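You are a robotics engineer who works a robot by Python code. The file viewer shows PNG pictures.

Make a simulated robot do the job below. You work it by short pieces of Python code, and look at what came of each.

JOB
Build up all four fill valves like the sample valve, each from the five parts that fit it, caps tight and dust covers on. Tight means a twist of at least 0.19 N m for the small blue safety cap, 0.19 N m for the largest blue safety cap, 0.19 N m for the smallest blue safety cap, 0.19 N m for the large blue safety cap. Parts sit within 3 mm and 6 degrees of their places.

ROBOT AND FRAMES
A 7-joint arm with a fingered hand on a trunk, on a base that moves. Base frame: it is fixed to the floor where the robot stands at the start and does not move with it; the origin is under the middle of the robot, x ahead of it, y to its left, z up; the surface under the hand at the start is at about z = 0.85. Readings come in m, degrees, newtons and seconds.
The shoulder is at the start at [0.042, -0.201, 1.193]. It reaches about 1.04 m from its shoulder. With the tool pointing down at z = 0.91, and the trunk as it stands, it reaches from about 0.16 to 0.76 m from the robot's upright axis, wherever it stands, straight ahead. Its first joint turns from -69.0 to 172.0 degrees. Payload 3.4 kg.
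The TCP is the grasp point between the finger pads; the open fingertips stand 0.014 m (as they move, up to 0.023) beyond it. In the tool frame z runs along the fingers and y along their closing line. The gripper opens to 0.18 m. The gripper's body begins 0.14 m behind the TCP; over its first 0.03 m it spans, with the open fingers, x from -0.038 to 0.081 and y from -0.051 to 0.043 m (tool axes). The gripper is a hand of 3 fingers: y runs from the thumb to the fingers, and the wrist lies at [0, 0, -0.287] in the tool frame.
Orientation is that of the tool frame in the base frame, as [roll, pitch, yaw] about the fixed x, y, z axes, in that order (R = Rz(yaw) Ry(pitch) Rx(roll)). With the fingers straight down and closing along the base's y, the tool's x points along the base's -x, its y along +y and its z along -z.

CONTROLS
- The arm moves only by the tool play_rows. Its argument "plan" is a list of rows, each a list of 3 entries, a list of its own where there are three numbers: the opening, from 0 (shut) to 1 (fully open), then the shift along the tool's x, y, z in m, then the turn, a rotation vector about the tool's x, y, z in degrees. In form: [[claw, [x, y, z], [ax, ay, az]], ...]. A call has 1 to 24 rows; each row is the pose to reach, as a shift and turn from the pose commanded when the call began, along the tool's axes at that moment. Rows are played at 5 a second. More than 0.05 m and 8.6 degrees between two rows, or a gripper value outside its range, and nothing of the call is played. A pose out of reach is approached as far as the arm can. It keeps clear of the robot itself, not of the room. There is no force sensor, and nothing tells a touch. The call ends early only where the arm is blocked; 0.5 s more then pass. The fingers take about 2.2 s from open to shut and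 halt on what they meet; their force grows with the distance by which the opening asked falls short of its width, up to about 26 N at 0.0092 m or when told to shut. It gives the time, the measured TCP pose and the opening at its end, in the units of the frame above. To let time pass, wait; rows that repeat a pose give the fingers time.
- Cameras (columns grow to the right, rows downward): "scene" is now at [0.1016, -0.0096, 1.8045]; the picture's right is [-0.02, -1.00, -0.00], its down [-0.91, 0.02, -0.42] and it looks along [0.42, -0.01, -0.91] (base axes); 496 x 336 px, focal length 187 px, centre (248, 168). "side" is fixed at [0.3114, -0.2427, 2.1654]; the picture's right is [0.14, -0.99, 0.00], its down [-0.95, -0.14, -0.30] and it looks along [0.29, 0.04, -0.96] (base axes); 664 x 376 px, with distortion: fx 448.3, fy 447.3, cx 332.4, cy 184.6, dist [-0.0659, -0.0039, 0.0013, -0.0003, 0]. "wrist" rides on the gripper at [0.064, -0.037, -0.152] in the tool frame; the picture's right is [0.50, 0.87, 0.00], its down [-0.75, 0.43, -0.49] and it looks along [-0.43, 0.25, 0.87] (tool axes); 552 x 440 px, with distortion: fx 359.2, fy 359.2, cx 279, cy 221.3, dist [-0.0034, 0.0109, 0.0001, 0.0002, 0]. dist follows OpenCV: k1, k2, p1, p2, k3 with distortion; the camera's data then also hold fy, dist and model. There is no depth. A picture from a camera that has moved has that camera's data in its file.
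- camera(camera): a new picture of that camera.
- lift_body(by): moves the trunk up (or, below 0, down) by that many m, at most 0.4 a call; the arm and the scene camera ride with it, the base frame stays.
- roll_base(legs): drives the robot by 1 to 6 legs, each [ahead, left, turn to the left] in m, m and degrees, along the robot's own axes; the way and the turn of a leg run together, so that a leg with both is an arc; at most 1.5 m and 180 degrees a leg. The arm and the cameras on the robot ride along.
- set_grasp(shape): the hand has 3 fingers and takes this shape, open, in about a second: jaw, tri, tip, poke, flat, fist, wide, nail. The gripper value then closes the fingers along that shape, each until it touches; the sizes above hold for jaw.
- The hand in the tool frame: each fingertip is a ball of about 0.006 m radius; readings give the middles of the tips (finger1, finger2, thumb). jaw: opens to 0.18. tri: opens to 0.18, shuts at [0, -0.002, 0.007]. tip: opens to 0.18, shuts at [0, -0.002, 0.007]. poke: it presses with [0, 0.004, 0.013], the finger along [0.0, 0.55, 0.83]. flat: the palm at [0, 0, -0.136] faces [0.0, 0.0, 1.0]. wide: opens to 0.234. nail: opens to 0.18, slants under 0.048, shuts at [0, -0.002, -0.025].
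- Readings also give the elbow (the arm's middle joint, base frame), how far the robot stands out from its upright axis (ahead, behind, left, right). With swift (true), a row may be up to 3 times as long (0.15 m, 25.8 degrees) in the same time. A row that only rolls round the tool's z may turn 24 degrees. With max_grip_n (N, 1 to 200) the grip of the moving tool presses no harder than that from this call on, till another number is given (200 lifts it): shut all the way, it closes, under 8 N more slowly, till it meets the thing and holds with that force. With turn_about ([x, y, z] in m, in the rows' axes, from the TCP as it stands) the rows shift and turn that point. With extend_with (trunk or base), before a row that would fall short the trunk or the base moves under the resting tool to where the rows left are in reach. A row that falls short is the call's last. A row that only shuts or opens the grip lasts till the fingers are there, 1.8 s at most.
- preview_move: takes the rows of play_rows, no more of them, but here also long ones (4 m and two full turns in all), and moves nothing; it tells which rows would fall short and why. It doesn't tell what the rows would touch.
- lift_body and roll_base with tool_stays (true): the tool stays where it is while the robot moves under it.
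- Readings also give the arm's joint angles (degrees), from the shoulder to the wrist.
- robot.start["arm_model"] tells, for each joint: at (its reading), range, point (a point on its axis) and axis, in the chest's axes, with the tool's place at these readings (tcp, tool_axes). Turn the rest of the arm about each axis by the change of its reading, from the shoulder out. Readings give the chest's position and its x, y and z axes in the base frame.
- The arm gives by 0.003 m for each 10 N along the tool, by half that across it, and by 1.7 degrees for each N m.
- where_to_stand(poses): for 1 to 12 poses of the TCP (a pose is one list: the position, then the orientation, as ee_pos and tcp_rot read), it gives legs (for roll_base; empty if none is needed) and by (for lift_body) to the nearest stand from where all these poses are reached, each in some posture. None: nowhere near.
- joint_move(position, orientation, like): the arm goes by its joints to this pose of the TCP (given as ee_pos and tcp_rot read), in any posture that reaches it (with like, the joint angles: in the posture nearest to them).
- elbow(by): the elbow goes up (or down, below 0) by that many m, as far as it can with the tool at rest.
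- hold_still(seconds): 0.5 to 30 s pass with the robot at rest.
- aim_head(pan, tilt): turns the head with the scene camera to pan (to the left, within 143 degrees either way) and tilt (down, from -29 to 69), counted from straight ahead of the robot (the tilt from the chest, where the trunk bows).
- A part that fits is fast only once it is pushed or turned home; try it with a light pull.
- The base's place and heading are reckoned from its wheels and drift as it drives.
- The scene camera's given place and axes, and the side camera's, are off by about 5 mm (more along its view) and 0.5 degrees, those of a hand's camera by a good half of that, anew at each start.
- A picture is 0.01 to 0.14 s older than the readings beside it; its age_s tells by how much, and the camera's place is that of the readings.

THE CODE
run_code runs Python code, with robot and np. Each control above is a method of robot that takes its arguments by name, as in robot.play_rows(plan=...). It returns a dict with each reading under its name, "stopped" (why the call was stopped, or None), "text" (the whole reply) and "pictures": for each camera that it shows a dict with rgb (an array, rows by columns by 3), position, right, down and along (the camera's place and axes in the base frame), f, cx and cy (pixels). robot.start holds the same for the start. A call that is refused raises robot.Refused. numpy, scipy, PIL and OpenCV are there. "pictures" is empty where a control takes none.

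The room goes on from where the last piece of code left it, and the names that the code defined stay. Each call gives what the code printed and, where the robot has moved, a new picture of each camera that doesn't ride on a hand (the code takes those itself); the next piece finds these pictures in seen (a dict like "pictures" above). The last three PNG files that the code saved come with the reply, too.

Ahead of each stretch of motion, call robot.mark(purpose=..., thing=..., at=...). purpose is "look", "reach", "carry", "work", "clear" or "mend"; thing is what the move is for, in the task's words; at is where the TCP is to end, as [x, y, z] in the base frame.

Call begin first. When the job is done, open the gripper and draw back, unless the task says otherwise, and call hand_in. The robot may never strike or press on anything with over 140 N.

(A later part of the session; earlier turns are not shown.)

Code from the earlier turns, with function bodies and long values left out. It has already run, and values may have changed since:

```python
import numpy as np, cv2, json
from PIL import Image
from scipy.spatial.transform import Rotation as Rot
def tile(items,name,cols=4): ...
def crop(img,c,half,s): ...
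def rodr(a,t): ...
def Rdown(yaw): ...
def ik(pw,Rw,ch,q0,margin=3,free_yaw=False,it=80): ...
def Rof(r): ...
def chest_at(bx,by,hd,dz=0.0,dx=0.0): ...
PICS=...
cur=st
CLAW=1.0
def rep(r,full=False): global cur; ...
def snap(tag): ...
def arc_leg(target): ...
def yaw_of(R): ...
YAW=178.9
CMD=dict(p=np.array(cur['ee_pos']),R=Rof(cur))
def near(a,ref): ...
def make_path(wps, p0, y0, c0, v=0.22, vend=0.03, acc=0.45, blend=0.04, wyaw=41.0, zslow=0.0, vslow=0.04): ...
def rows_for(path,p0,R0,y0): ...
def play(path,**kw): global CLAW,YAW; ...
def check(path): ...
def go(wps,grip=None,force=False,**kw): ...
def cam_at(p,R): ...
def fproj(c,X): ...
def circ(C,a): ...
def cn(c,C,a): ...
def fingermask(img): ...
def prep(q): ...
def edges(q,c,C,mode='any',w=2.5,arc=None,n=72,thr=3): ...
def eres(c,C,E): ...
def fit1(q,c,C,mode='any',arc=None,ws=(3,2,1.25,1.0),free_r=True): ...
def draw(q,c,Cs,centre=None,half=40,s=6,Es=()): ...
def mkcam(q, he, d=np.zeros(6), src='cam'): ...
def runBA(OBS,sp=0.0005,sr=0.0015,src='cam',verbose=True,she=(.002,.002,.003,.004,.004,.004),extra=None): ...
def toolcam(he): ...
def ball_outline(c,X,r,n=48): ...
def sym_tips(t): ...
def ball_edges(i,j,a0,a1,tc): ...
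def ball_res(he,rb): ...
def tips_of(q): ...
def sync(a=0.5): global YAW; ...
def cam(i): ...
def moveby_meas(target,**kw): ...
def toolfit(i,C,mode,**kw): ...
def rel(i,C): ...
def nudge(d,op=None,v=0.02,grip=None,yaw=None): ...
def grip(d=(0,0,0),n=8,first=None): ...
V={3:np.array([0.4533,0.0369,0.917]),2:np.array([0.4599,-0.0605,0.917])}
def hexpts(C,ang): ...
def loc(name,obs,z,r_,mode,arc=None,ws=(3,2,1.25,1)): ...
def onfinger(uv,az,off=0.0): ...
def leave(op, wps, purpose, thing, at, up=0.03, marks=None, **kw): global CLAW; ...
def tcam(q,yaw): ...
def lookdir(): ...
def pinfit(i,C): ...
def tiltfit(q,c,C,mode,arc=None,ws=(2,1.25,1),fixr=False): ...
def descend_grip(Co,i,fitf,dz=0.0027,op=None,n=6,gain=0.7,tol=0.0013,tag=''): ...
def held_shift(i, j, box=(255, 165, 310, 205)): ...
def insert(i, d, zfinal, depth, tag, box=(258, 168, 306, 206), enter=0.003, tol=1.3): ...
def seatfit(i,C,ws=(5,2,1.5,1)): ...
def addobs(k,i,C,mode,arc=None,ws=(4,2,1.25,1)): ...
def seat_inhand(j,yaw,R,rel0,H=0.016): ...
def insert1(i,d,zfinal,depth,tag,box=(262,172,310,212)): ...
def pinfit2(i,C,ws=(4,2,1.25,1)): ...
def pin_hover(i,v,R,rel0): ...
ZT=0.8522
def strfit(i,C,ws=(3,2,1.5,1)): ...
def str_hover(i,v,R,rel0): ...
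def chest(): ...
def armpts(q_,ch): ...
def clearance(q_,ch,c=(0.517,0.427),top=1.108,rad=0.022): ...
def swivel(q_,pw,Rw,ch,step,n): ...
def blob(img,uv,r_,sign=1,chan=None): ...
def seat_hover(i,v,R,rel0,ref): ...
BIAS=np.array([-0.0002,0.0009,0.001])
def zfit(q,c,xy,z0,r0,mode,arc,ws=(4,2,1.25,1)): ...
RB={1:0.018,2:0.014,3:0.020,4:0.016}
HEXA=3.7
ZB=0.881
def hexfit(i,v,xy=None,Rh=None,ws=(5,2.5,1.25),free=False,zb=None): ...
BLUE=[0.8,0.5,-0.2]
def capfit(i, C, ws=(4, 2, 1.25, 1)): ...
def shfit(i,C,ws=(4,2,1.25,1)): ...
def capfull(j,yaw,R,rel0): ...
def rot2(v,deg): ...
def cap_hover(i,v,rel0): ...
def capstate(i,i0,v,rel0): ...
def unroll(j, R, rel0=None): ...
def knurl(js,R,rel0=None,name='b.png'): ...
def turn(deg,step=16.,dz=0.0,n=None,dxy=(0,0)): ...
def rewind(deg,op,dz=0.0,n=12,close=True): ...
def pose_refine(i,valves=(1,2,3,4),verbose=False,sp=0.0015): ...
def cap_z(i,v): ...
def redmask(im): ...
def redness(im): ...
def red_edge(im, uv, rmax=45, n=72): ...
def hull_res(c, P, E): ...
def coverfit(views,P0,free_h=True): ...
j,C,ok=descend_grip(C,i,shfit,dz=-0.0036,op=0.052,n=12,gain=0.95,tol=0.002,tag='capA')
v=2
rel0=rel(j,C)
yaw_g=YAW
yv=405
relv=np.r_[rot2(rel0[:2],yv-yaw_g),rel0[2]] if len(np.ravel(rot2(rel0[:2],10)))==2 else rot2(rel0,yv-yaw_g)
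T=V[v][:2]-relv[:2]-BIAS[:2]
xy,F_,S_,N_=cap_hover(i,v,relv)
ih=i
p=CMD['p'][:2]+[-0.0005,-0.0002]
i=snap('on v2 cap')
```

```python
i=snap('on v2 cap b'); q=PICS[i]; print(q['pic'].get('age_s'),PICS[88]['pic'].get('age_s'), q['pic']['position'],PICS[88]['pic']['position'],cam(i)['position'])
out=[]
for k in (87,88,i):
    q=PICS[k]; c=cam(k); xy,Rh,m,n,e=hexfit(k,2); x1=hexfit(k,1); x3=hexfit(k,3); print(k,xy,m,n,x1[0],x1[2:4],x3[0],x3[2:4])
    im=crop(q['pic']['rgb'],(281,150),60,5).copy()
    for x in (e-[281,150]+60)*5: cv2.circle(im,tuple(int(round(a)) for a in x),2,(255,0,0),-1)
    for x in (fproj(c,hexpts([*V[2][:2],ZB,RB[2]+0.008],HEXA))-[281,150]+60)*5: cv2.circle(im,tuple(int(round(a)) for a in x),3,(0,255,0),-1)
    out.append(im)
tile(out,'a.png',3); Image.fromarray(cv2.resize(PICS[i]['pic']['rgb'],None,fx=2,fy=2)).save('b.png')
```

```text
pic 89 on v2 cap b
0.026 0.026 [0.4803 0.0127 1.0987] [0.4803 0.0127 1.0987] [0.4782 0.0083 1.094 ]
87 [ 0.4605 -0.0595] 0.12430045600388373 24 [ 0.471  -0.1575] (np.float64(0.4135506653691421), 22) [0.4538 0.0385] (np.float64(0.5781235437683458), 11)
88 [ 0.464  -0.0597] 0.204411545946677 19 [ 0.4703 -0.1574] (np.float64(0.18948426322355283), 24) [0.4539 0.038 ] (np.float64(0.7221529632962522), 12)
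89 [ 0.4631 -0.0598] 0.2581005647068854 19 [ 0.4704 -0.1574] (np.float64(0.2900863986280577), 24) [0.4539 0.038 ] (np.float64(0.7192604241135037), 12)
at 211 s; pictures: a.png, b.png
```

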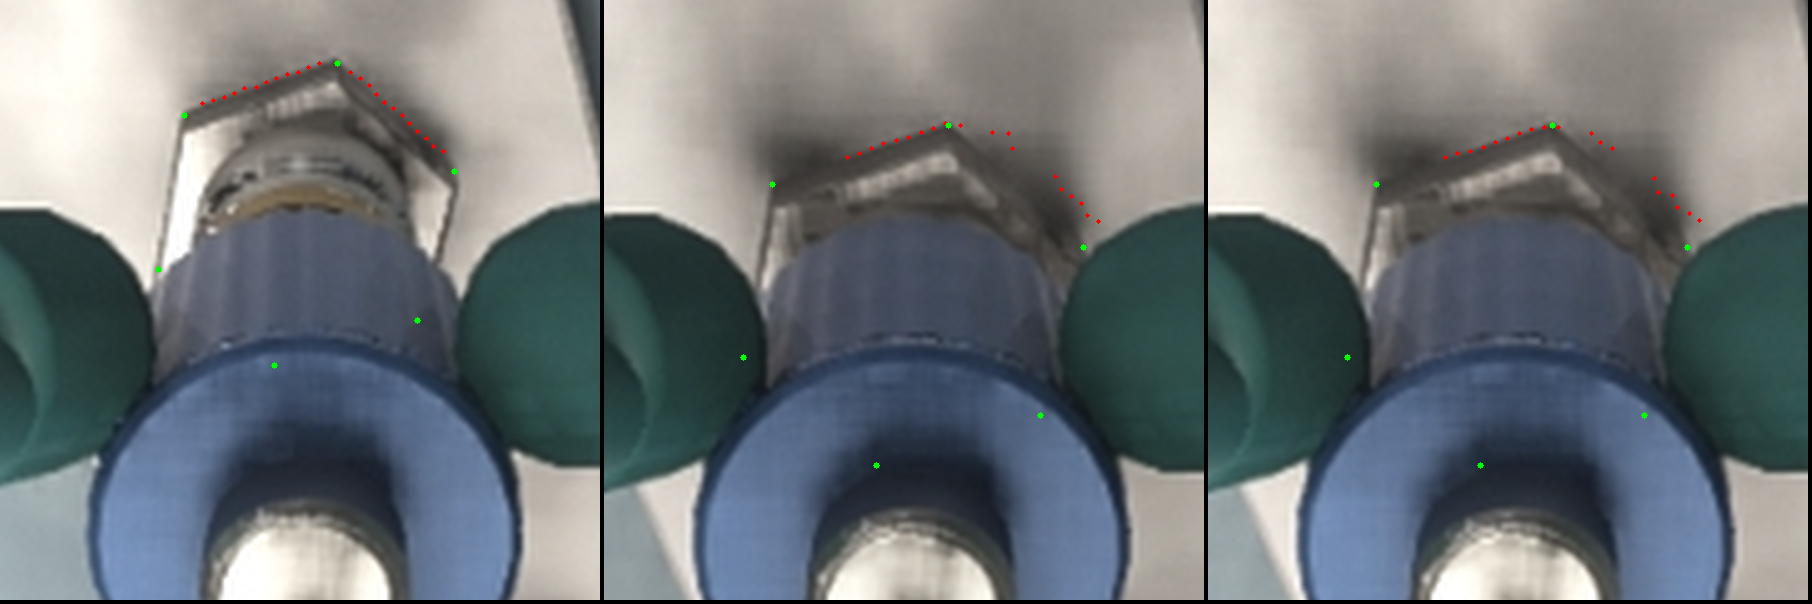

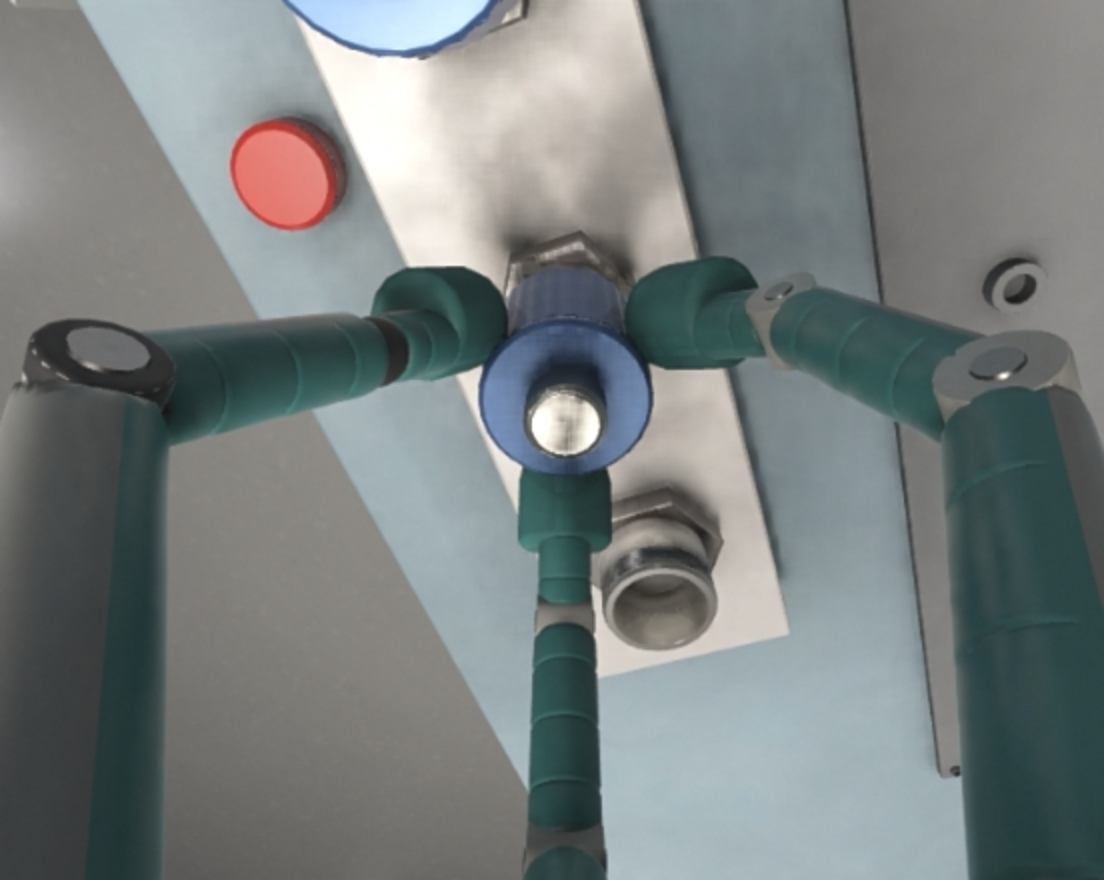

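```python
SHIFT_OK=True
def screw(deg,relxy=(0,0),step=20.,dz0=0.0,n=None,pitch=0.002):
    global SHIFT_OK
    k=max(2,int(np.ceil(abs(deg)/step+1))); w=np.ones(k); w[0]=w[-1]=0.5; f=np.cumsum(w)/w.sum()
    relxy=np.array(relxy,float); ax=CMD['p'][:2]+relxy; kw={'max_grip_n':n} if n else {}
    path=np.array([np.r_[ax-rot2(relxy,-deg*x)[:2],CMD['p'][2]+dz0-pitch*deg*x/360,YAW-deg*x,CLAW] for x in f])
    if SHIFT_OK:
        try: return play(path,**kw)
        except robot.Refused as e: print('refused',e); SHIFT_OK=False
    return turn(deg,16.,dz0-pitch*deg/720,n)
def lag(): return round(float(Rot.from_matrix(Rof(cur)@CMD['R'].T).as_rotvec(degrees=True)[2]),2)
robot.mark(purpose='work',thing='smallest blue safety cap',at=[float(V[2][0]),float(V[2][1]),0.939])
rx=np.array([-0.0003,-0.0014]); TURNED=0
r=screw(126,rx,dz0=-0.0008); TURNED+=126; rx=rot2(rx,-126)[:2]; print(r['fingertips'])
i=snap('capA %d'%TURNED); print(cap_z(i,2))
tile([crop(PICS[k]['pic']['rgb'],(281,175),75,4) for k in (89,i)],'a.png',2)
```

```text
t=213.0 pos [0.4609, -0.0599, 0.9446] rot [-179.9, -0.1, -80.9] open 0.0353 q [98.4, 131.6, -101.3, 115.2, -97.3, 86.9, -1.1] elbow [0.1104, -0.1359, 1.2558]  
   meas-cmd mm [0.1 2.2 3.6] deg [-0.08 -0.11  0.1 ]
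[[0.0187, 0.0114, 0.0076], [-0.0203, 0.0124, 0.0065], [0.0005, -0.0217, 0.0062]]
pic 90 capA 126
90 ['h2', 'h3'] d [ 0.1 -0.4 -0.7] sd z 0.78 cost 0.7 cam-ee z -0.1
0.9499696749414867
at 213 s; pictures: scene, side, a.png
```

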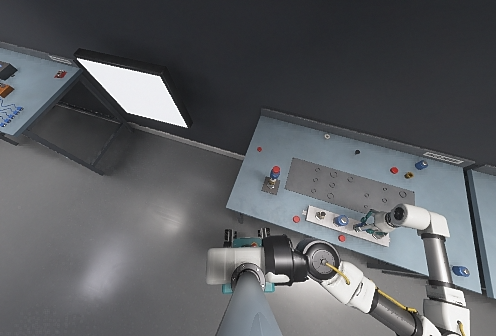

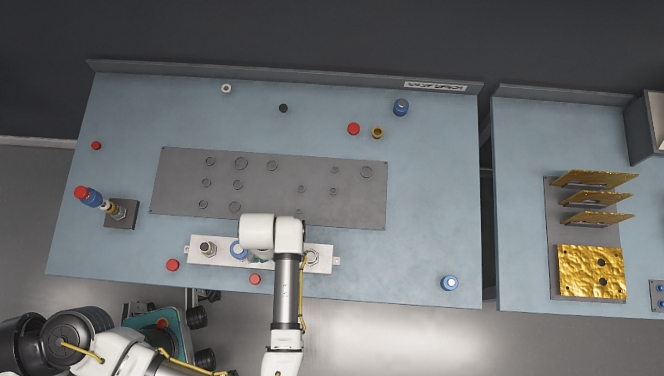

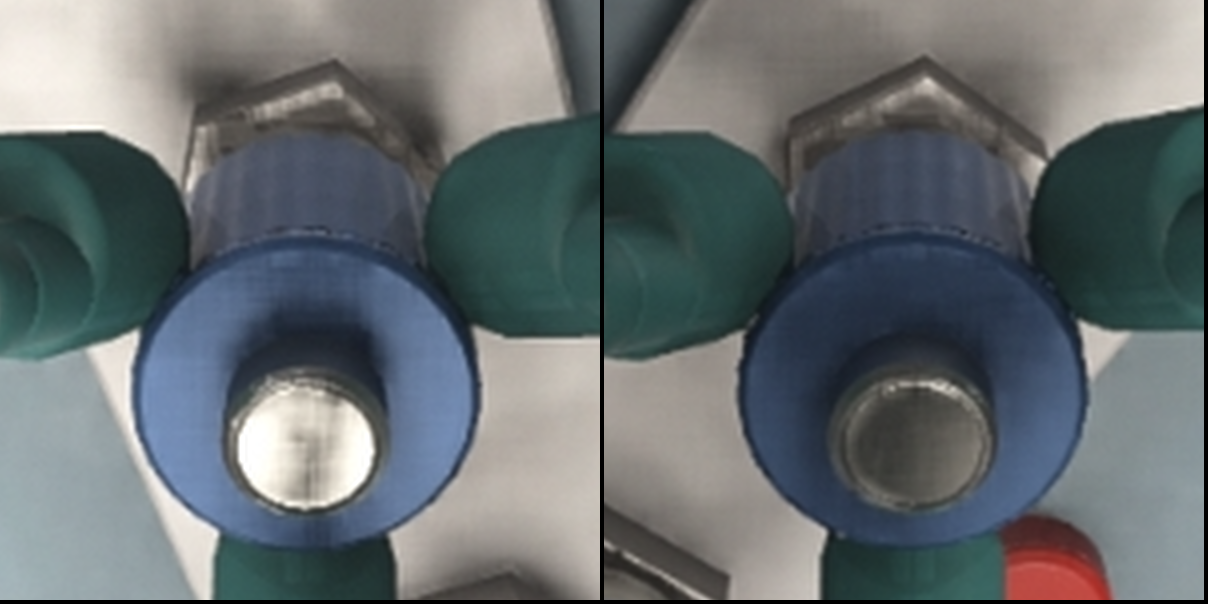

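```python
r=screw(162,rx); TURNED+=162; rx=rot2(rx,-162)[:2]; print(r['fingertips'],lag())
i=snap('capA %d'%TURNED); print(cap_z(i,2)); i_end=i
def rewind2(deg,op,p,step=23.):
    k=int(np.ceil(deg/step+1)); w=np.ones(k); w[0]=w[-1]=0.5; f=np.cumsum(w)/w.sum(); p0=CMD['p'].copy()
    rows=[np.r_[p0,YAW,op/0.18]]+[np.r_[p0+(np.array(p)-p0)*min(1,3*x),YAW+deg*x,op/0.18] for x in f]
    return play(np.array(rows))
if abs(lag())<0.45:
    zc=0.9489-0.0036-0.001
    r=rewind2(326,0.051,[V[2][0]-BIAS[0],V[2][1]-BIAS[1],zc])
    i=snap('capA rewound'); z=cap_z(i,2); C,m=shfit(i,[*V[2][:2],z,RB[2]+0.0054]); print(z,C,m,rel(i,C)*1e3)
tile([crop(PICS[k]['pic']['rgb'],(281,175),75,4) for k in (i_end,i)],'a.png',2)
```

```text
t=215.6 pos [0.4586, -0.0588, 0.9433] rot [179.9, 0.1, 117.3] open 0.0357 q [110.1, 134.0, -104.3, 115.8, -102.5, 95.3, 159.3] elbow [0.1083, -0.1301, 1.2052]  
   meas-cmd mm [-0.   1.5  3.2] deg [-0.04 -0.13  0.3 ]
[[0.018, 0.0107, 0.0058], [-0.0205, 0.0115, 0.0064], [0.0005, -0.0217, 0.0062]] 0.3
pic 91 capA 288
91 ['n8', 'n9', 'h1', 'h2', 'h3'] d [ 0.7 -0.7 -0.3] sd z 0.32 cost 0.8 cam-ee z -0.7
0.9490178611814435
t=220.5 pos [0.4608, -0.0593, 0.9443] rot [180.0, 0.0, 83.0] open 0.0496 q [91.9, 130.8, -99.7, 115.3, -94.8, 82.2, -164.3] elbow [0.1162, -0.1392, 1.2857]  
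   meas-cmd mm [0.4 1.8 0. ] deg [ 0. -0. -0.]
pic 92 capA rewound
92 ['h1', 'h2'] d [-1.1 -0.7  0.3] sd z 0.8 cost 0.4 cam-ee z 0.8
0.9489790108281333 [ 0.4612 -0.0594  0.949   0.0193] 0.14858940444261504 [ 0.3907 -0.1375  4.679 ]
at 220 s; pictures: scene, side, a.png
```

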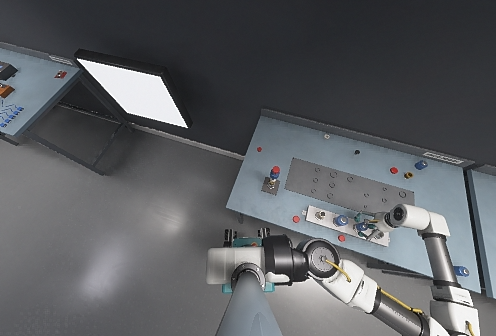

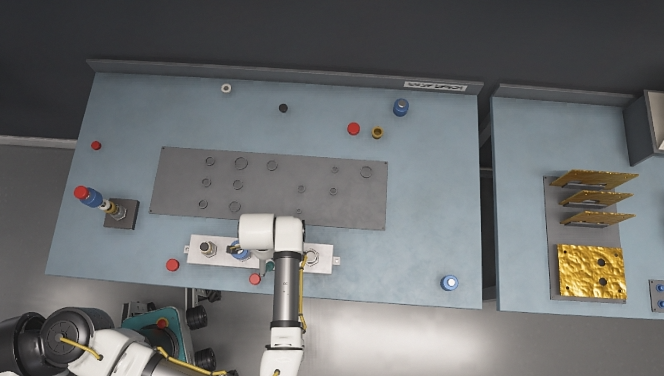

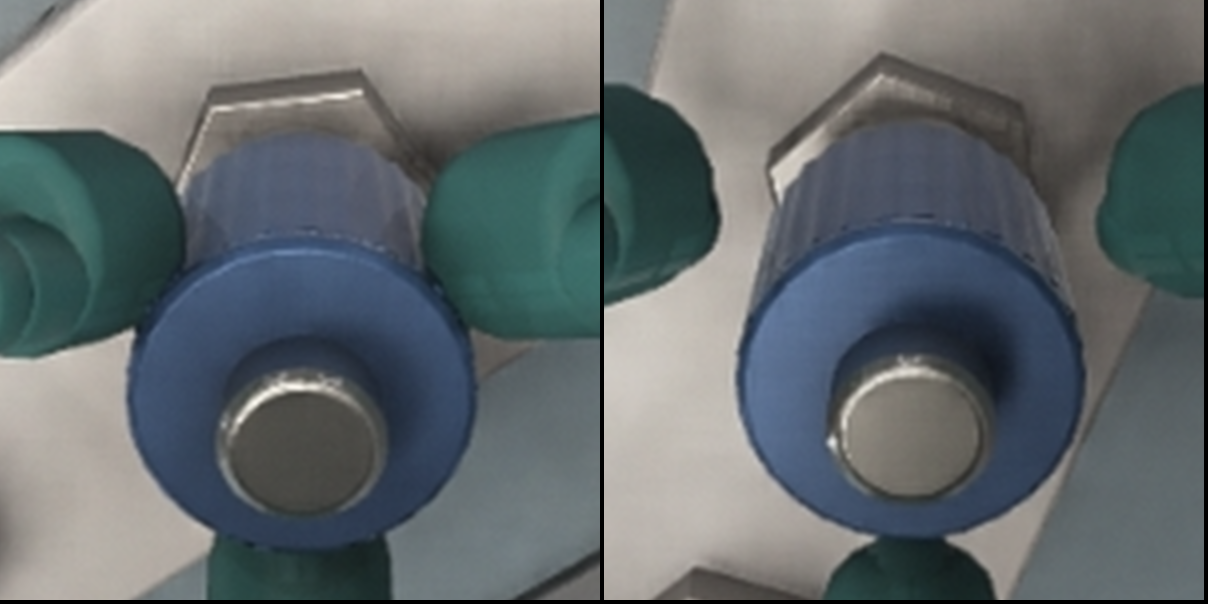

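```python
def stroke(v,deg,tag,n=12):
    global TURNED
    grip(n=n); r=screw(deg,dz0=-0.0006); TURNED+=deg
    i=snap('%s %d'%(tag,TURNED)); z=cap_z(i,v); print('TURNED',TURNED,'z',round(z,4),'lag',lag(),r['fingertips']); return i,z
def back(v,deg,z,tag):
    rewind2(deg,2*RB[v]+0.023,[V[v][0]-BIAS[0],V[v][1]-BIAS[1],z-0.0046])
    i=snap(tag+' rewound'); C,m=shfit(i,[*V[v][:2],z,RB[v]+0.0054]); print(C,round(m,2),rel(i,C)*1e3); return i
def free():
    t=np.array(cur['fingertips']); a=np.degrees(np.arctan2(t[:,1],t[:,0]))-[30,150,-90]
    return abs(lag())<0.45 and a.min()>-8 and np.linalg.norm((np.array(cur['ee_pos'])-CMD['p']-BIAS)[:2])<0.0035
i1,z=stroke(2,326,'capA'); ks=[i1]
if free():
    ks.append(back(2,326,z,'capA'))
tile([crop(PICS[k]['pic']['rgb'],(281,175),75,4) for k in ks],'a.png',2)
```

```text
t=221.7 pos [0.4606, -0.0592, 0.9446] rot [180.0, -0.1, 83.0] open 0.0315 q [91.9, 130.7, -99.7, 115.3, -94.7, 82.2, -164.3] elbow [0.1135, -0.1407, 1.2886]  
   meas-cmd mm [0.2 1.9 0.3] deg [ 0.1  -0.01 -0.  ]
t=226.5 pos [0.4609, -0.0602, 0.9426] rot [-180.0, -0.1, 116.7] open 0.0322 q [110.4, 133.7, -104.7, 115.3, -102.6, 95.4, 159.7] elbow [0.1106, -0.1273, 1.206]  
   meas-cmd mm [0.5 0.9 0.7] deg [ 0.09  0.05 -0.3 ]
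pic 93 capA 614
93 ['n9', 'h1', 'h2', 'h3'] d [-0.7 -0.3 -0.3] sd z 0.33 cost 1.4 cam-ee z 0.9
TURNED 614 z 0.9469 lag -0.3 [[0.0205, 0.0105, 0.0074], [-0.0193, 0.0119, 0.0069], [-0.0004, -0.022, 0.007]]
t=231.3 pos [0.4602, -0.0595, 0.9426] rot [180.0, 0.0, 83.1] open 0.0492 q [91.7, 130.7, -99.7, 115.4, -94.8, 82.0, -164.2] elbow [0.1145, -0.1387, 1.2847]  
   meas-cmd mm [-0.2  1.6  0.3] deg [0.  0.  0.1]
pic 94 capA rewound
[ 0.4605 -0.0602  0.9469  0.0194] 0.11 [ 0.3211 -0.6528  4.303 ]
at 231 s; pictures: scene, side, a.png
```

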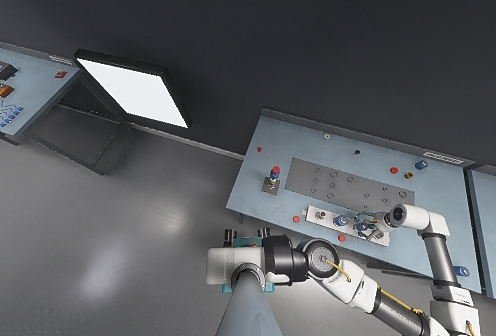

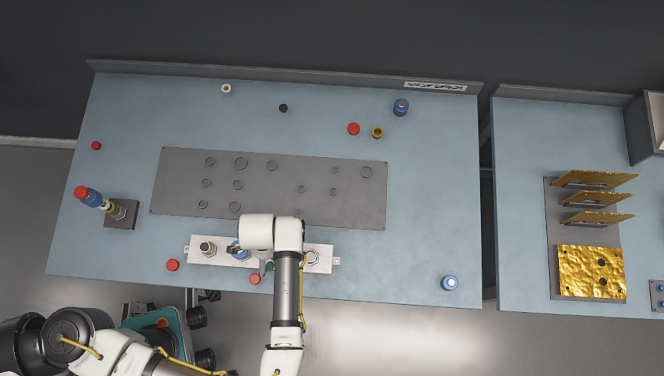

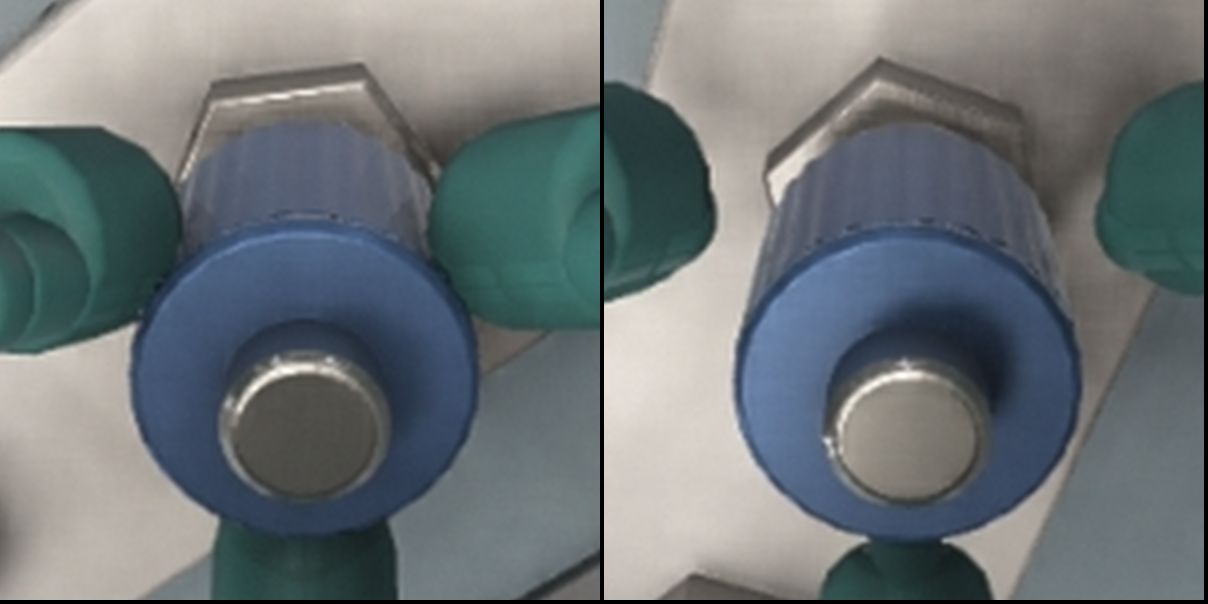

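```python
i1,z=stroke(2,326,'capA'); ks=[i1]
if free():
    ks.append(back(2,250,z,'capA'))
tile([crop(PICS[k]['pic']['rgb'],(281,175),75,4) for k in ks],'a.png',2)
```

```text
t=232.6 pos [0.4599, -0.0599, 0.9422] rot [180.0, 0.1, 83.1] open 0.0329 q [91.7, 130.7, -99.8, 115.4, -94.8, 81.9, -164.2] elbow [0.1145, -0.1387, 1.2847]  
   meas-cmd mm [-0.5  1.2 -0.1] deg [-0.1   0.01  0.1 ]
t=237.1 pos [0.4598, -0.0594, 0.9403] rot [-180.0, 0.1, 117.2] open 0.0328 q [85.2, 129.9, -97.6, 115.4, -92.3, 77.6, 162.1] elbow [0.1206, -0.1402, 1.3099]  
   meas-cmd mm [-0.6  1.7  0.4] deg [-0.09 -0.05  0.2 ]
pic 95 capA 940
95 ['n8', 'n9', 'h1', 'h2', 'h3'] d [ 0.4 -0.8 -0.4] sd z 0.31 cost 1.3 cam-ee z -0.0
TURNED 940 z 0.9452 lag 0.2 [[0.0205, 0.0107, 0.0071], [-0.0207, 0.0113, 0.0072], [-0.0002, -0.0232, 0.0073]]
t=241.2 pos [0.4607, -0.0596, 0.9413] rot [179.9, 0.0, 7.1] open 0.0508 q [83.2, 129.7, -97.3, 115.2, -91.6, 76.0, -87.9] elbow [0.1245, -0.1425, 1.319]  
   meas-cmd mm [0.3 1.5 0.7] deg [-0.1  -0.01  0.1 ]
pic 96 capA rewound
[ 0.4604 -0.0599  0.9452  0.0195] 0.12 [-0.2975 -0.2779  3.855 ]
at 241 s; pictures: scene, side, a.png
```

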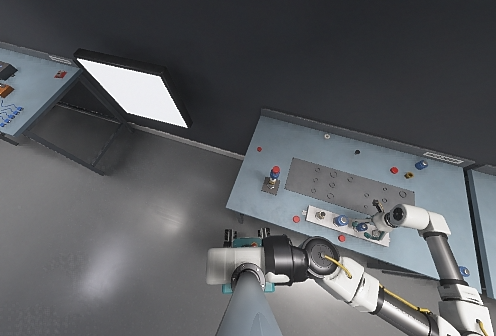

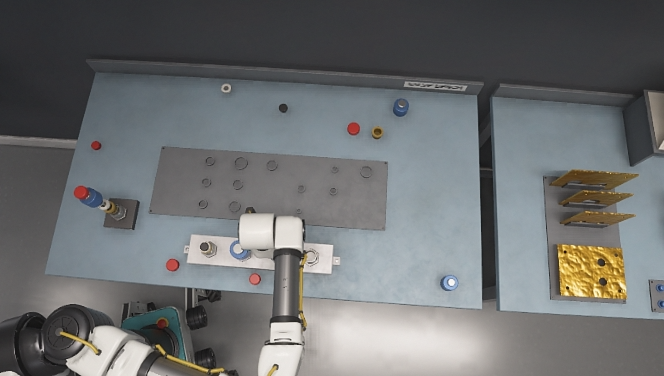

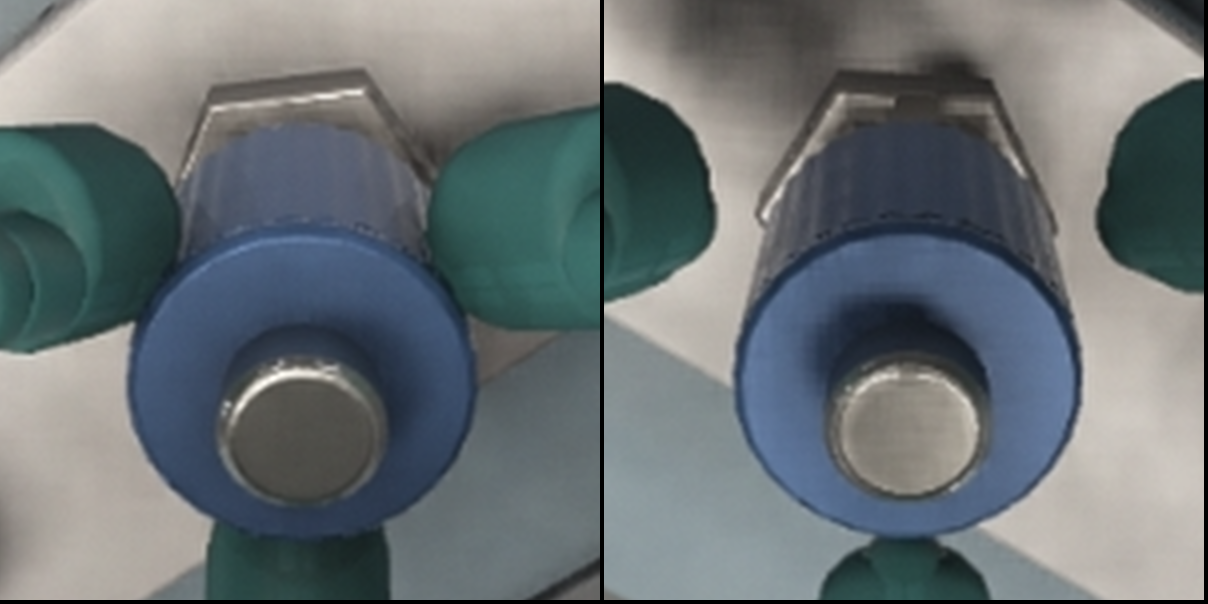

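```python
def state():
    t=np.array(cur['fingertips']); a=np.degrees(np.arctan2(t[:,1],t[:,0]))-[30,150,-90]; d=(np.array(cur['ee_pos'])-CMD['p']-BIAS)*1e3
    print('   TURNED',TURNED,'lag',lag(),'finger lag',a.round(1),'off',d.round(1)); return lag(),a,d
grip(n=16); i0=snap('capA last grip'); ks=[i0]
screw(120,dz0=-0.0004); TURNED+=120; ks.append(snap('capA %d'%TURNED)); l,a,d=state()
while l<0.6 and a.min()>-12 and np.linalg.norm(d[:2])<4 and cur['joint angles'][6]<140:
    screw(24,step=12); TURNED+=24; ks.append(snap('capA %d'%TURNED)); l,a,d=state()
tile([crop(PICS[k]['pic']['rgb'],(281,185),85,3) for k in ks[-6:]],'a.png',3)
```

```text
t=242.5 pos [0.4607, -0.0595, 0.9408] rot [180.0, 0.0, 7.0] open 0.0336 q [83.2, 129.7, -97.4, 115.2, -91.6, 75.9, -87.8] elbow [0.1245, -0.1425, 1.319]  
   meas-cmd mm [0.3 1.6 0.2] deg [ 0. -0. -0.]
pic 97 capA last grip
t=245.0 pos [0.4613, -0.0597, 0.9399] rot [179.9, 0.0, -113.0] open 0.0339 q [83.8, 129.9, -97.3, 115.2, -91.5, 76.5, 31.9] elbow [0.1225, -0.1414, 1.3143]  
   meas-cmd mm [0.9 1.4 0.4] deg [0.04 0.09 0.  ]
pic 98 capA 1060
   TURNED 1060 lag 0.0 finger lag [-0.2 -2.6  0.8] off [ 1.1  0.5 -0.6]
t=246.2 pos [0.4616, -0.0593, 0.9398] rot [179.6, 0.3, -136.7] open 0.0338 q [84.4, 129.9, -97.8, 115.0, -91.7, 76.5, 55.4] elbow [0.1225, -0.1414, 1.3143]  
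   meas-cmd mm [1.2 1.8 0.4] deg [0.5  0.05 0.3 ]
pic 99 capA 1084
   TURNED 1084 lag 0.3 finger lag [-7.6 -6.3  0.8] off [ 1.4  0.9 -0.6]
t=247.5 pos [0.4584, -0.0617, 0.9406] rot [-180.0, -0.1, -160.2] open 0.0339 q [84.2, 130.2, -97.5, 115.4, -91.8, 76.7, 79.1] elbow [0.1187, -0.1382, 1.317]  
   meas-cmd mm [-2.  -0.6  1.4] deg [-0.03  0.09  0.8 ]
pic 100 capA 1108
   TURNED 1108 lag 0.8 finger lag [-13.9 -14.8   0.8] off [-1.8 -1.5  0.4]
at 247 s; pictures: scene, side, a.png
```

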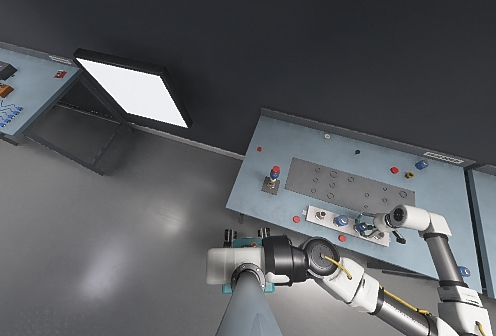

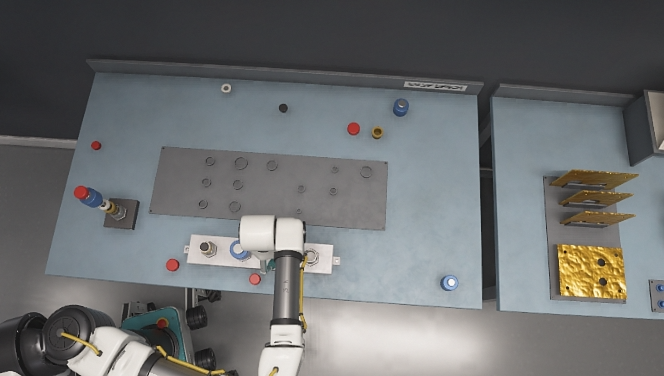

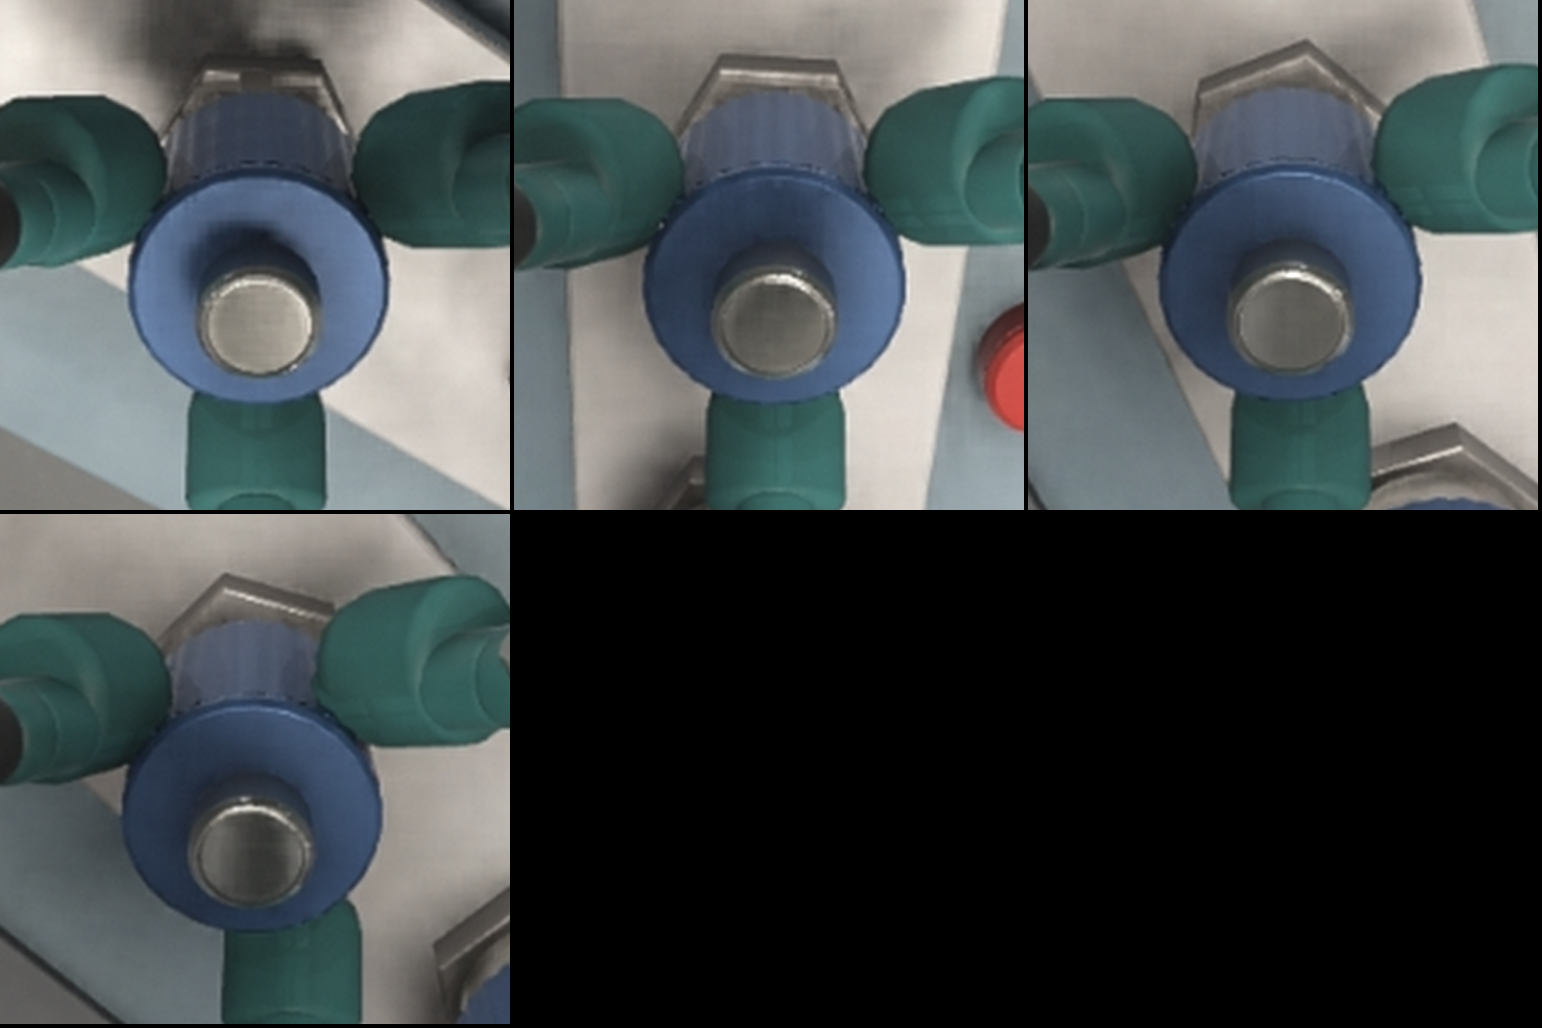

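```python
robot.mark(purpose='clear',thing='smallest blue safety cap',at=[float(V[2][0]),float(V[2][1]),0.99])
q0=np.array(cur['joint angles']); l0=lag()
r=play(np.array([np.r_[CMD['p'],YAW,0.051/0.18]])); print('spring back',l0-lag(),np.array(r['joint angles'])-q0)
i=snap('capA released'); print(cap_z(i,2))
D=np.array([0.7252,0.5828])
z,rr,xy,m=coverfit([(84,(170,416))],[*D,0.865,0.0134],False); print(rr,xy,m)
wps=[([CMD['p'][0],CMD['p'][1],0.992],YAW+3,0.051),([0.70,0.33,0.99],215,0.044),([D[0],D[1]-0.01,0.96],220,None),([D[0],D[1],0.893],220,None)]
path=make_path(wps,CMD['p'],YAW,CLAW,blend=[0.025,0.1,0.04]); print(len(path))
ch=chest(); q=np.array(cur['joint angles'])
for x in path[::3].tolist()+[path[-1].tolist(),[D[0],D[1],0.867,220,0]]:
    q,e=ik(x[:3],Rdown(x[3]),ch,q); print(np.round(x,3),q.round(0),round(e,4),clearance(q,ch)[:2])
```

```text
t=249.1 pos [0.461, -0.0609, 0.94] rot [180.0, 0.0, -161.0] open 0.0527 q [84.2, 130.0, -97.4, 115.2, -91.7, 76.8, 79.9] elbow [0.1204, -0.1397, 1.3143]  
   meas-cmd mm [0.6 0.2 0.8] deg [ 0. -0. -0.]
spring back 0.8 [ 0.  -0.2  0.1 -0.2  0.1  0.1  0.8]
pic 101 capA released
101 ['n3', 'n5', 'n7', 'h2', 'h3'] d [-0.8  0.2 -0. ] sd z 0.48 cost 0.5 cam-ee z 0.2
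0.9445342426419887
0.013496889596853506 [[0.7258 0.585 ]] 0.3516232503228025
21
[  0.46   -0.061   0.951 199.689   0.283] [ 84. 129. -96. 114. -91.  78.  79.] 0.0 (array([0.417, 0.513, 0.349, 0.423]), array([ 0.122, -0.146,  1.312]))
[  0.503   0.008   0.992 204.302   0.276] [ 84. 120. -88. 118. -89.  85.  87.] 0.0002 (array([0.365, 0.453, 0.349, 0.351]), array([ 0.186, -0.152,  1.312]))
[  0.569   0.116   0.991 207.893   0.266] [ 83. 100. -85. 116. -90.  87. 101.] 0.0 (array([0.275, 0.355, 0.349, 0.248]), array([ 0.315, -0.134,  1.298]))
[  0.635   0.224   0.991 211.483   0.255] [ 84.  80. -84. 106. -92.  90. 109.] 0.0 (array([0.209, 0.288, 0.346, 0.168]), array([ 0.433, -0.07 ,  1.282]))
[  0.691   0.338   0.987 214.907   0.246] [ 85.  61. -84.  93. -93.  91. 111.] 0.0 (array([0.178, 0.254, 0.31 , 0.128]), array([0.519, 0.025, 1.271]))
[  0.714   0.461   0.974 217.7     0.244] [ 85.  43. -85.  80. -95.  90. 112.] 0.0 (array([0.177, 0.214, 0.246, 0.132]), array([0.567, 0.136, 1.262]))
[  0.725   0.575   0.937 219.974   0.244] [ 83.  26. -86.  62. -97.  87. 110.] 0.0 (array([0.211, 0.16 , 0.161, 0.187]), array([0.577, 0.251, 1.244]))
[  0.725   0.583   0.893 220.      0.244] [ 80.  24. -87.  59. -98.  84. 109.] 0.0 (array([0.2  , 0.137, 0.14 , 0.192]), array([0.573, 0.263, 1.223]))
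[  0.725   0.583   0.867 220.      0.   ] [ 78.  23. -87.  57. -99.  82. 108.] 0.0 (array([0.194, 0.125, 0.129, 0.192]), array([0.57 , 0.266, 1.211]))
at 249 s; pictures: scene, side
```

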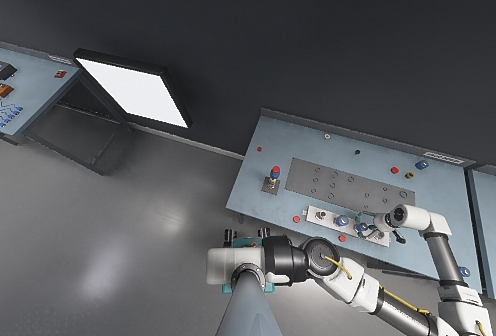

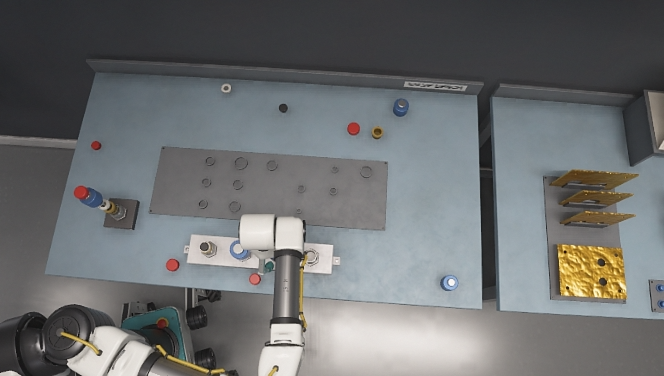

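```python
D=np.array([0.7253,0.5835])
robot.mark(purpose='reach',thing='smallest red dust cover',at=[0.725,0.584,0.867])
r=go([([CMD['p'][0],CMD['p'][1],0.992],YAW+3,0.051),([0.71,0.33,0.99],215,0.041),([D[0],D[1]-0.012,0.95],220,None),([D[0]-0.0005,D[1]-0.001,0.892],220,None)],blend=[0.025,0.1,0.04],zslow=0.012,vslow=0.03,vend=0.015)
i=snap('hover redD')
RED=[-1,0.5,0.5]
def covfit(i,C,ws=(4,2,1.25,1)):
    # far-side outline of the cover's top edge
    C2,E,m=fit1(PICS[i],cam(i),C,RED,arc=(180,100),ws=ws); return C2,m
C,m=covfit(i,[*D,0.864,0.0134],ws=(8,4,2,1.25,1)); print(C,m,rel(i,C)*1e3)
uv=fproj(cam(i),np.r_[C[:2],0.86])[0]; print(coverfit([(i,uv)],[*C[:2],0.865,0.0134],True))
Fo,E,m=fit1(PICS[i],cam(i),[C[0],C[1],ZT,0.0134],RED,arc=(0,70),ws=(3,2,1),free_r=False); print(Fo,m)
Image.fromarray(draw(PICS[i],cam(i),[C,Fo],half=45,s=10)).save('a.png')
```

```text
t=254.8 pos [0.7249, 0.5846, 0.893] rot [180.0, 0.0, -140.1] open 0.0414 q [79.7, 24.5, -86.5, 61.2, -98.5, 84.0, 110.7] elbow [0.5773, 0.2635, 1.2256]  
   meas-cmd mm [0.1 2.1 1. ] deg [ 0.   0.  -0.1]
pic 102 hover redD
[0.7258 0.5836 0.864  0.0138] 0.1382478798831922 [  0.8804  -1.0091 -29.    ]
(np.float64(0.8643964750970902), np.float64(0.01369928994609033), array([[0.7257, 0.5835]]), np.float64(0.11966278089838056))
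[0.7256 0.5831 0.8522 0.0134] 0.15620614795966006
at 255 s; pictures: scene, side, a.png
```

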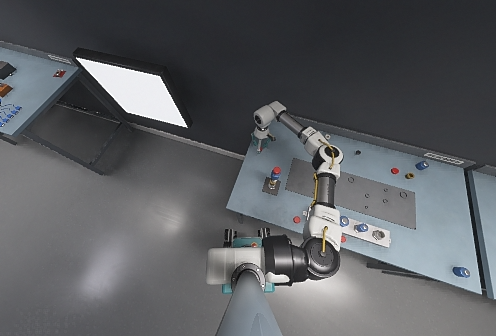

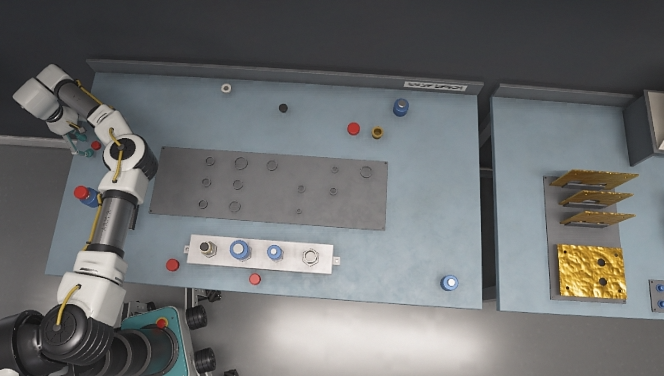

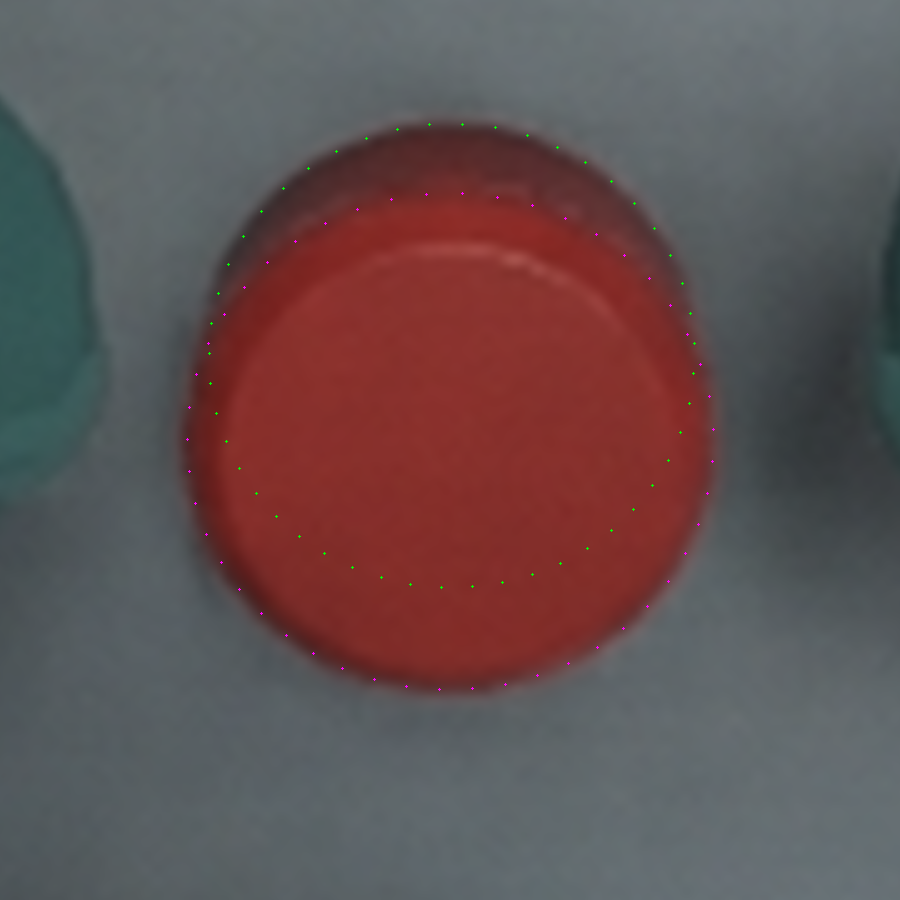

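```python
j,C,ok=descend_grip(C,i,covfit,dz=0.0028,op=0.038,n=8,gain=0.7,tol=0.0018,tag='redD')
```

```text
t=255.8 pos [0.7268, 0.5842, 0.8663] rot [180.0, -0.1, -140.1] open 0.0376 q [77.8, 23.9, -87.0, 59.5, -99.3, 81.9, 109.8] elbow [0.5755, 0.2663, 1.2139]  
   meas-cmd mm [1.4 2.4 0.3] deg [-0.06  0.08 -0.1 ]
pic 103 at redD
[0.7267 0.5841 0.864  0.0138] 0.09 [-0.0951 -0.068  -2.3   ]
t=257.1 pos [0.7268, 0.5841, 0.8661] rot [180.0, 0.0, -140.1] open 0.0242 q [77.7, 24.0, -87.0, 59.6, -99.3, 81.8, 109.8] elbow [0.5755, 0.2663, 1.2139]  
   meas-cmd mm [1.4 2.3 0.1] deg [ 0.   0.  -0.1]
[[0.0153, 0.009, 0.0069], [-0.0154, 0.009, 0.0069], [-0.0005, -0.0177, 0.0071]]
pic 104 grip redD
[0.7261 0.584  0.864  0.014 ] 0.16 [-0.7496 -0.1276 -2.1   ]
at 257 s; pictures: scene, side, a.png
```

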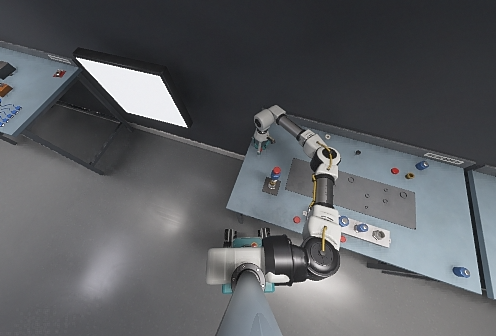

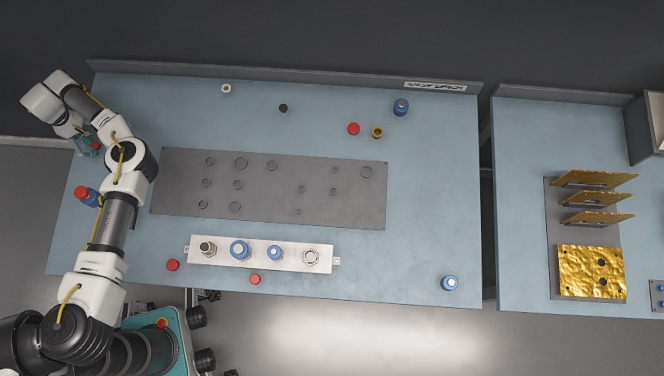

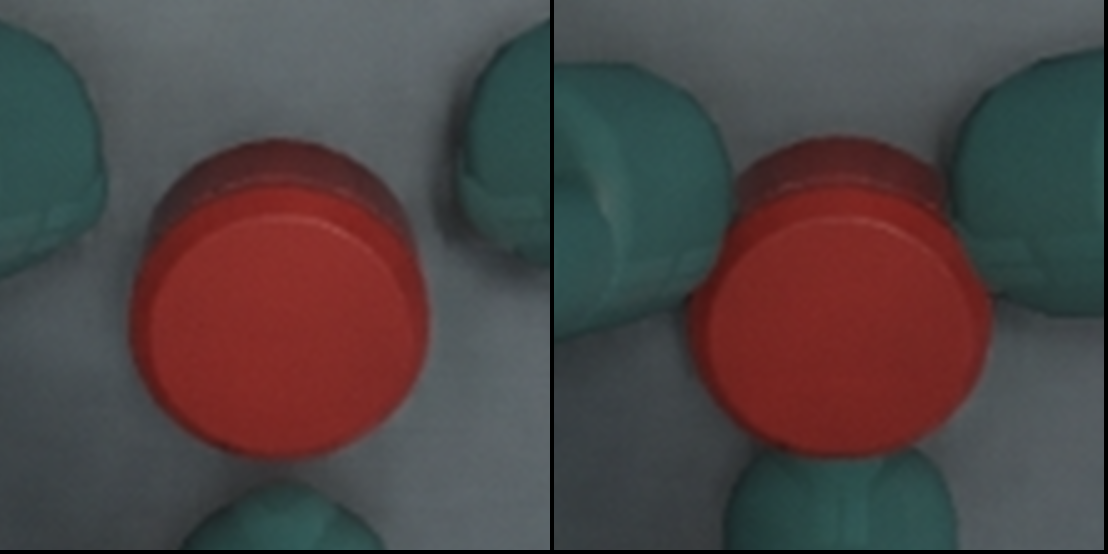

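```python
v=2; rel0=rel(j,C); yv=230; relv=np.r_[rot2(rel0[:2],yv-YAW)[:2],rel0[2]]; T=V[v][:2]-relv[:2]-BIAS[:2]-[0.0003,0.0003]
robot.mark(purpose='carry',thing='smallest red dust cover',at=[float(V[v][0]),float(V[v][1]),0.9585])
r=go([([CMD['p'][0],CMD['p'][1]-0.004,0.95],None,None),([0.71,0.33,1.0],224,None),([T[0]+0.012,T[1]+0.012,1.005],yv,None),([T[0],T[1],0.977],yv,None)],blend=[0.04,0.1,0.03],zslow=0.01,vslow=0.03,vend=0.015)
i=snap('hover v2 cover')
ZS=0.9445
def cov_hover(i,v,rel0,name='a.png'):
    q=PICS[i]; c=cam(i); p=q['p']; R=RB[v]; y=yaw_of(q['R']); cc=tcam(q,y)
    T_,_,m1=fit1(q,cc,[*rel0,R-0.0002],RED,arc=(180,100),ws=(3,1.5,1))
    F_,_,m2=fit1(q,cc,[T_[0],T_[1],T_[2]-0.0118,R-0.0003],RED,arc=(0,35),ws=(2,1.5,1),free_r=False)
    W=lambda C:np.r_[p+q['R']@Rdown(y).T@C[:3],C[3]]
    S_,E,m3=fit1(q,c,[*V[v][:2],ZS-0.0374,R+0.0055],BLUE,arc=(0,55),ws=(3,1.5,1),free_r=False)
    xy,Rh,m,n,e=hexfit(i,v,ws=(2.5,1.5,1.25))
    print('cover top',(T_*1e3).round(1),round(m1,2),'foot',(F_*1e3).round(1),round(m2,2)); print('cover',W(T_),'cap foot',S_,round(m3,2),len(E[0]),'hex',xy,round(m,2),n,'V',V[v][:2])
    im=draw(q,c,[W(T_),W(F_),S_,[*xy,ZS,R+0.0045]],centre=(281,160),half=75,s=6).copy()
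    for x in (e-[281,160]+75)*6: cv2.circle(im,tuple(int(round(a)) for a in x),2,(255,0,0),-1)
    Image.fromarray(im).save(name); return xy,W(T_),W(F_),S_
xy,T_,F_,S_=cov_hover(i,v,relv); print((xy-T_[:2])*1e3,(S_[:2]-T_[:2])*1e3)
```

```text
t=262.8 pos [0.462, -0.0598, 0.9781] rot [179.9, 0.0, -129.9] open 0.0242 q [84.7, 130.9, -91.6, 115.8, -89.3, 82.6, 48.5] elbow [0.1139, -0.1373, 1.3164]  
   meas-cmd mm [1.2 1.3 1.1] deg [0.06 0.08 0.1 ]
pic 105 hover v2 cover
cover top [-0.1 -0.4 -2.1 13.8] 0.22 foot [ -0.3  -1.2 -13.9  13.7] 0.14
cover [ 0.4619 -0.0602  0.976   0.0138] cap foot [ 0.461  -0.06    0.9071  0.0195] 0.23 16 hex [ 0.4608 -0.0599] 0.12 24 V [ 0.4602 -0.0602]
[-1.0875  0.343 ] [-0.9112  0.2288]
at 263 s; pictures: scene, side, a.png
```

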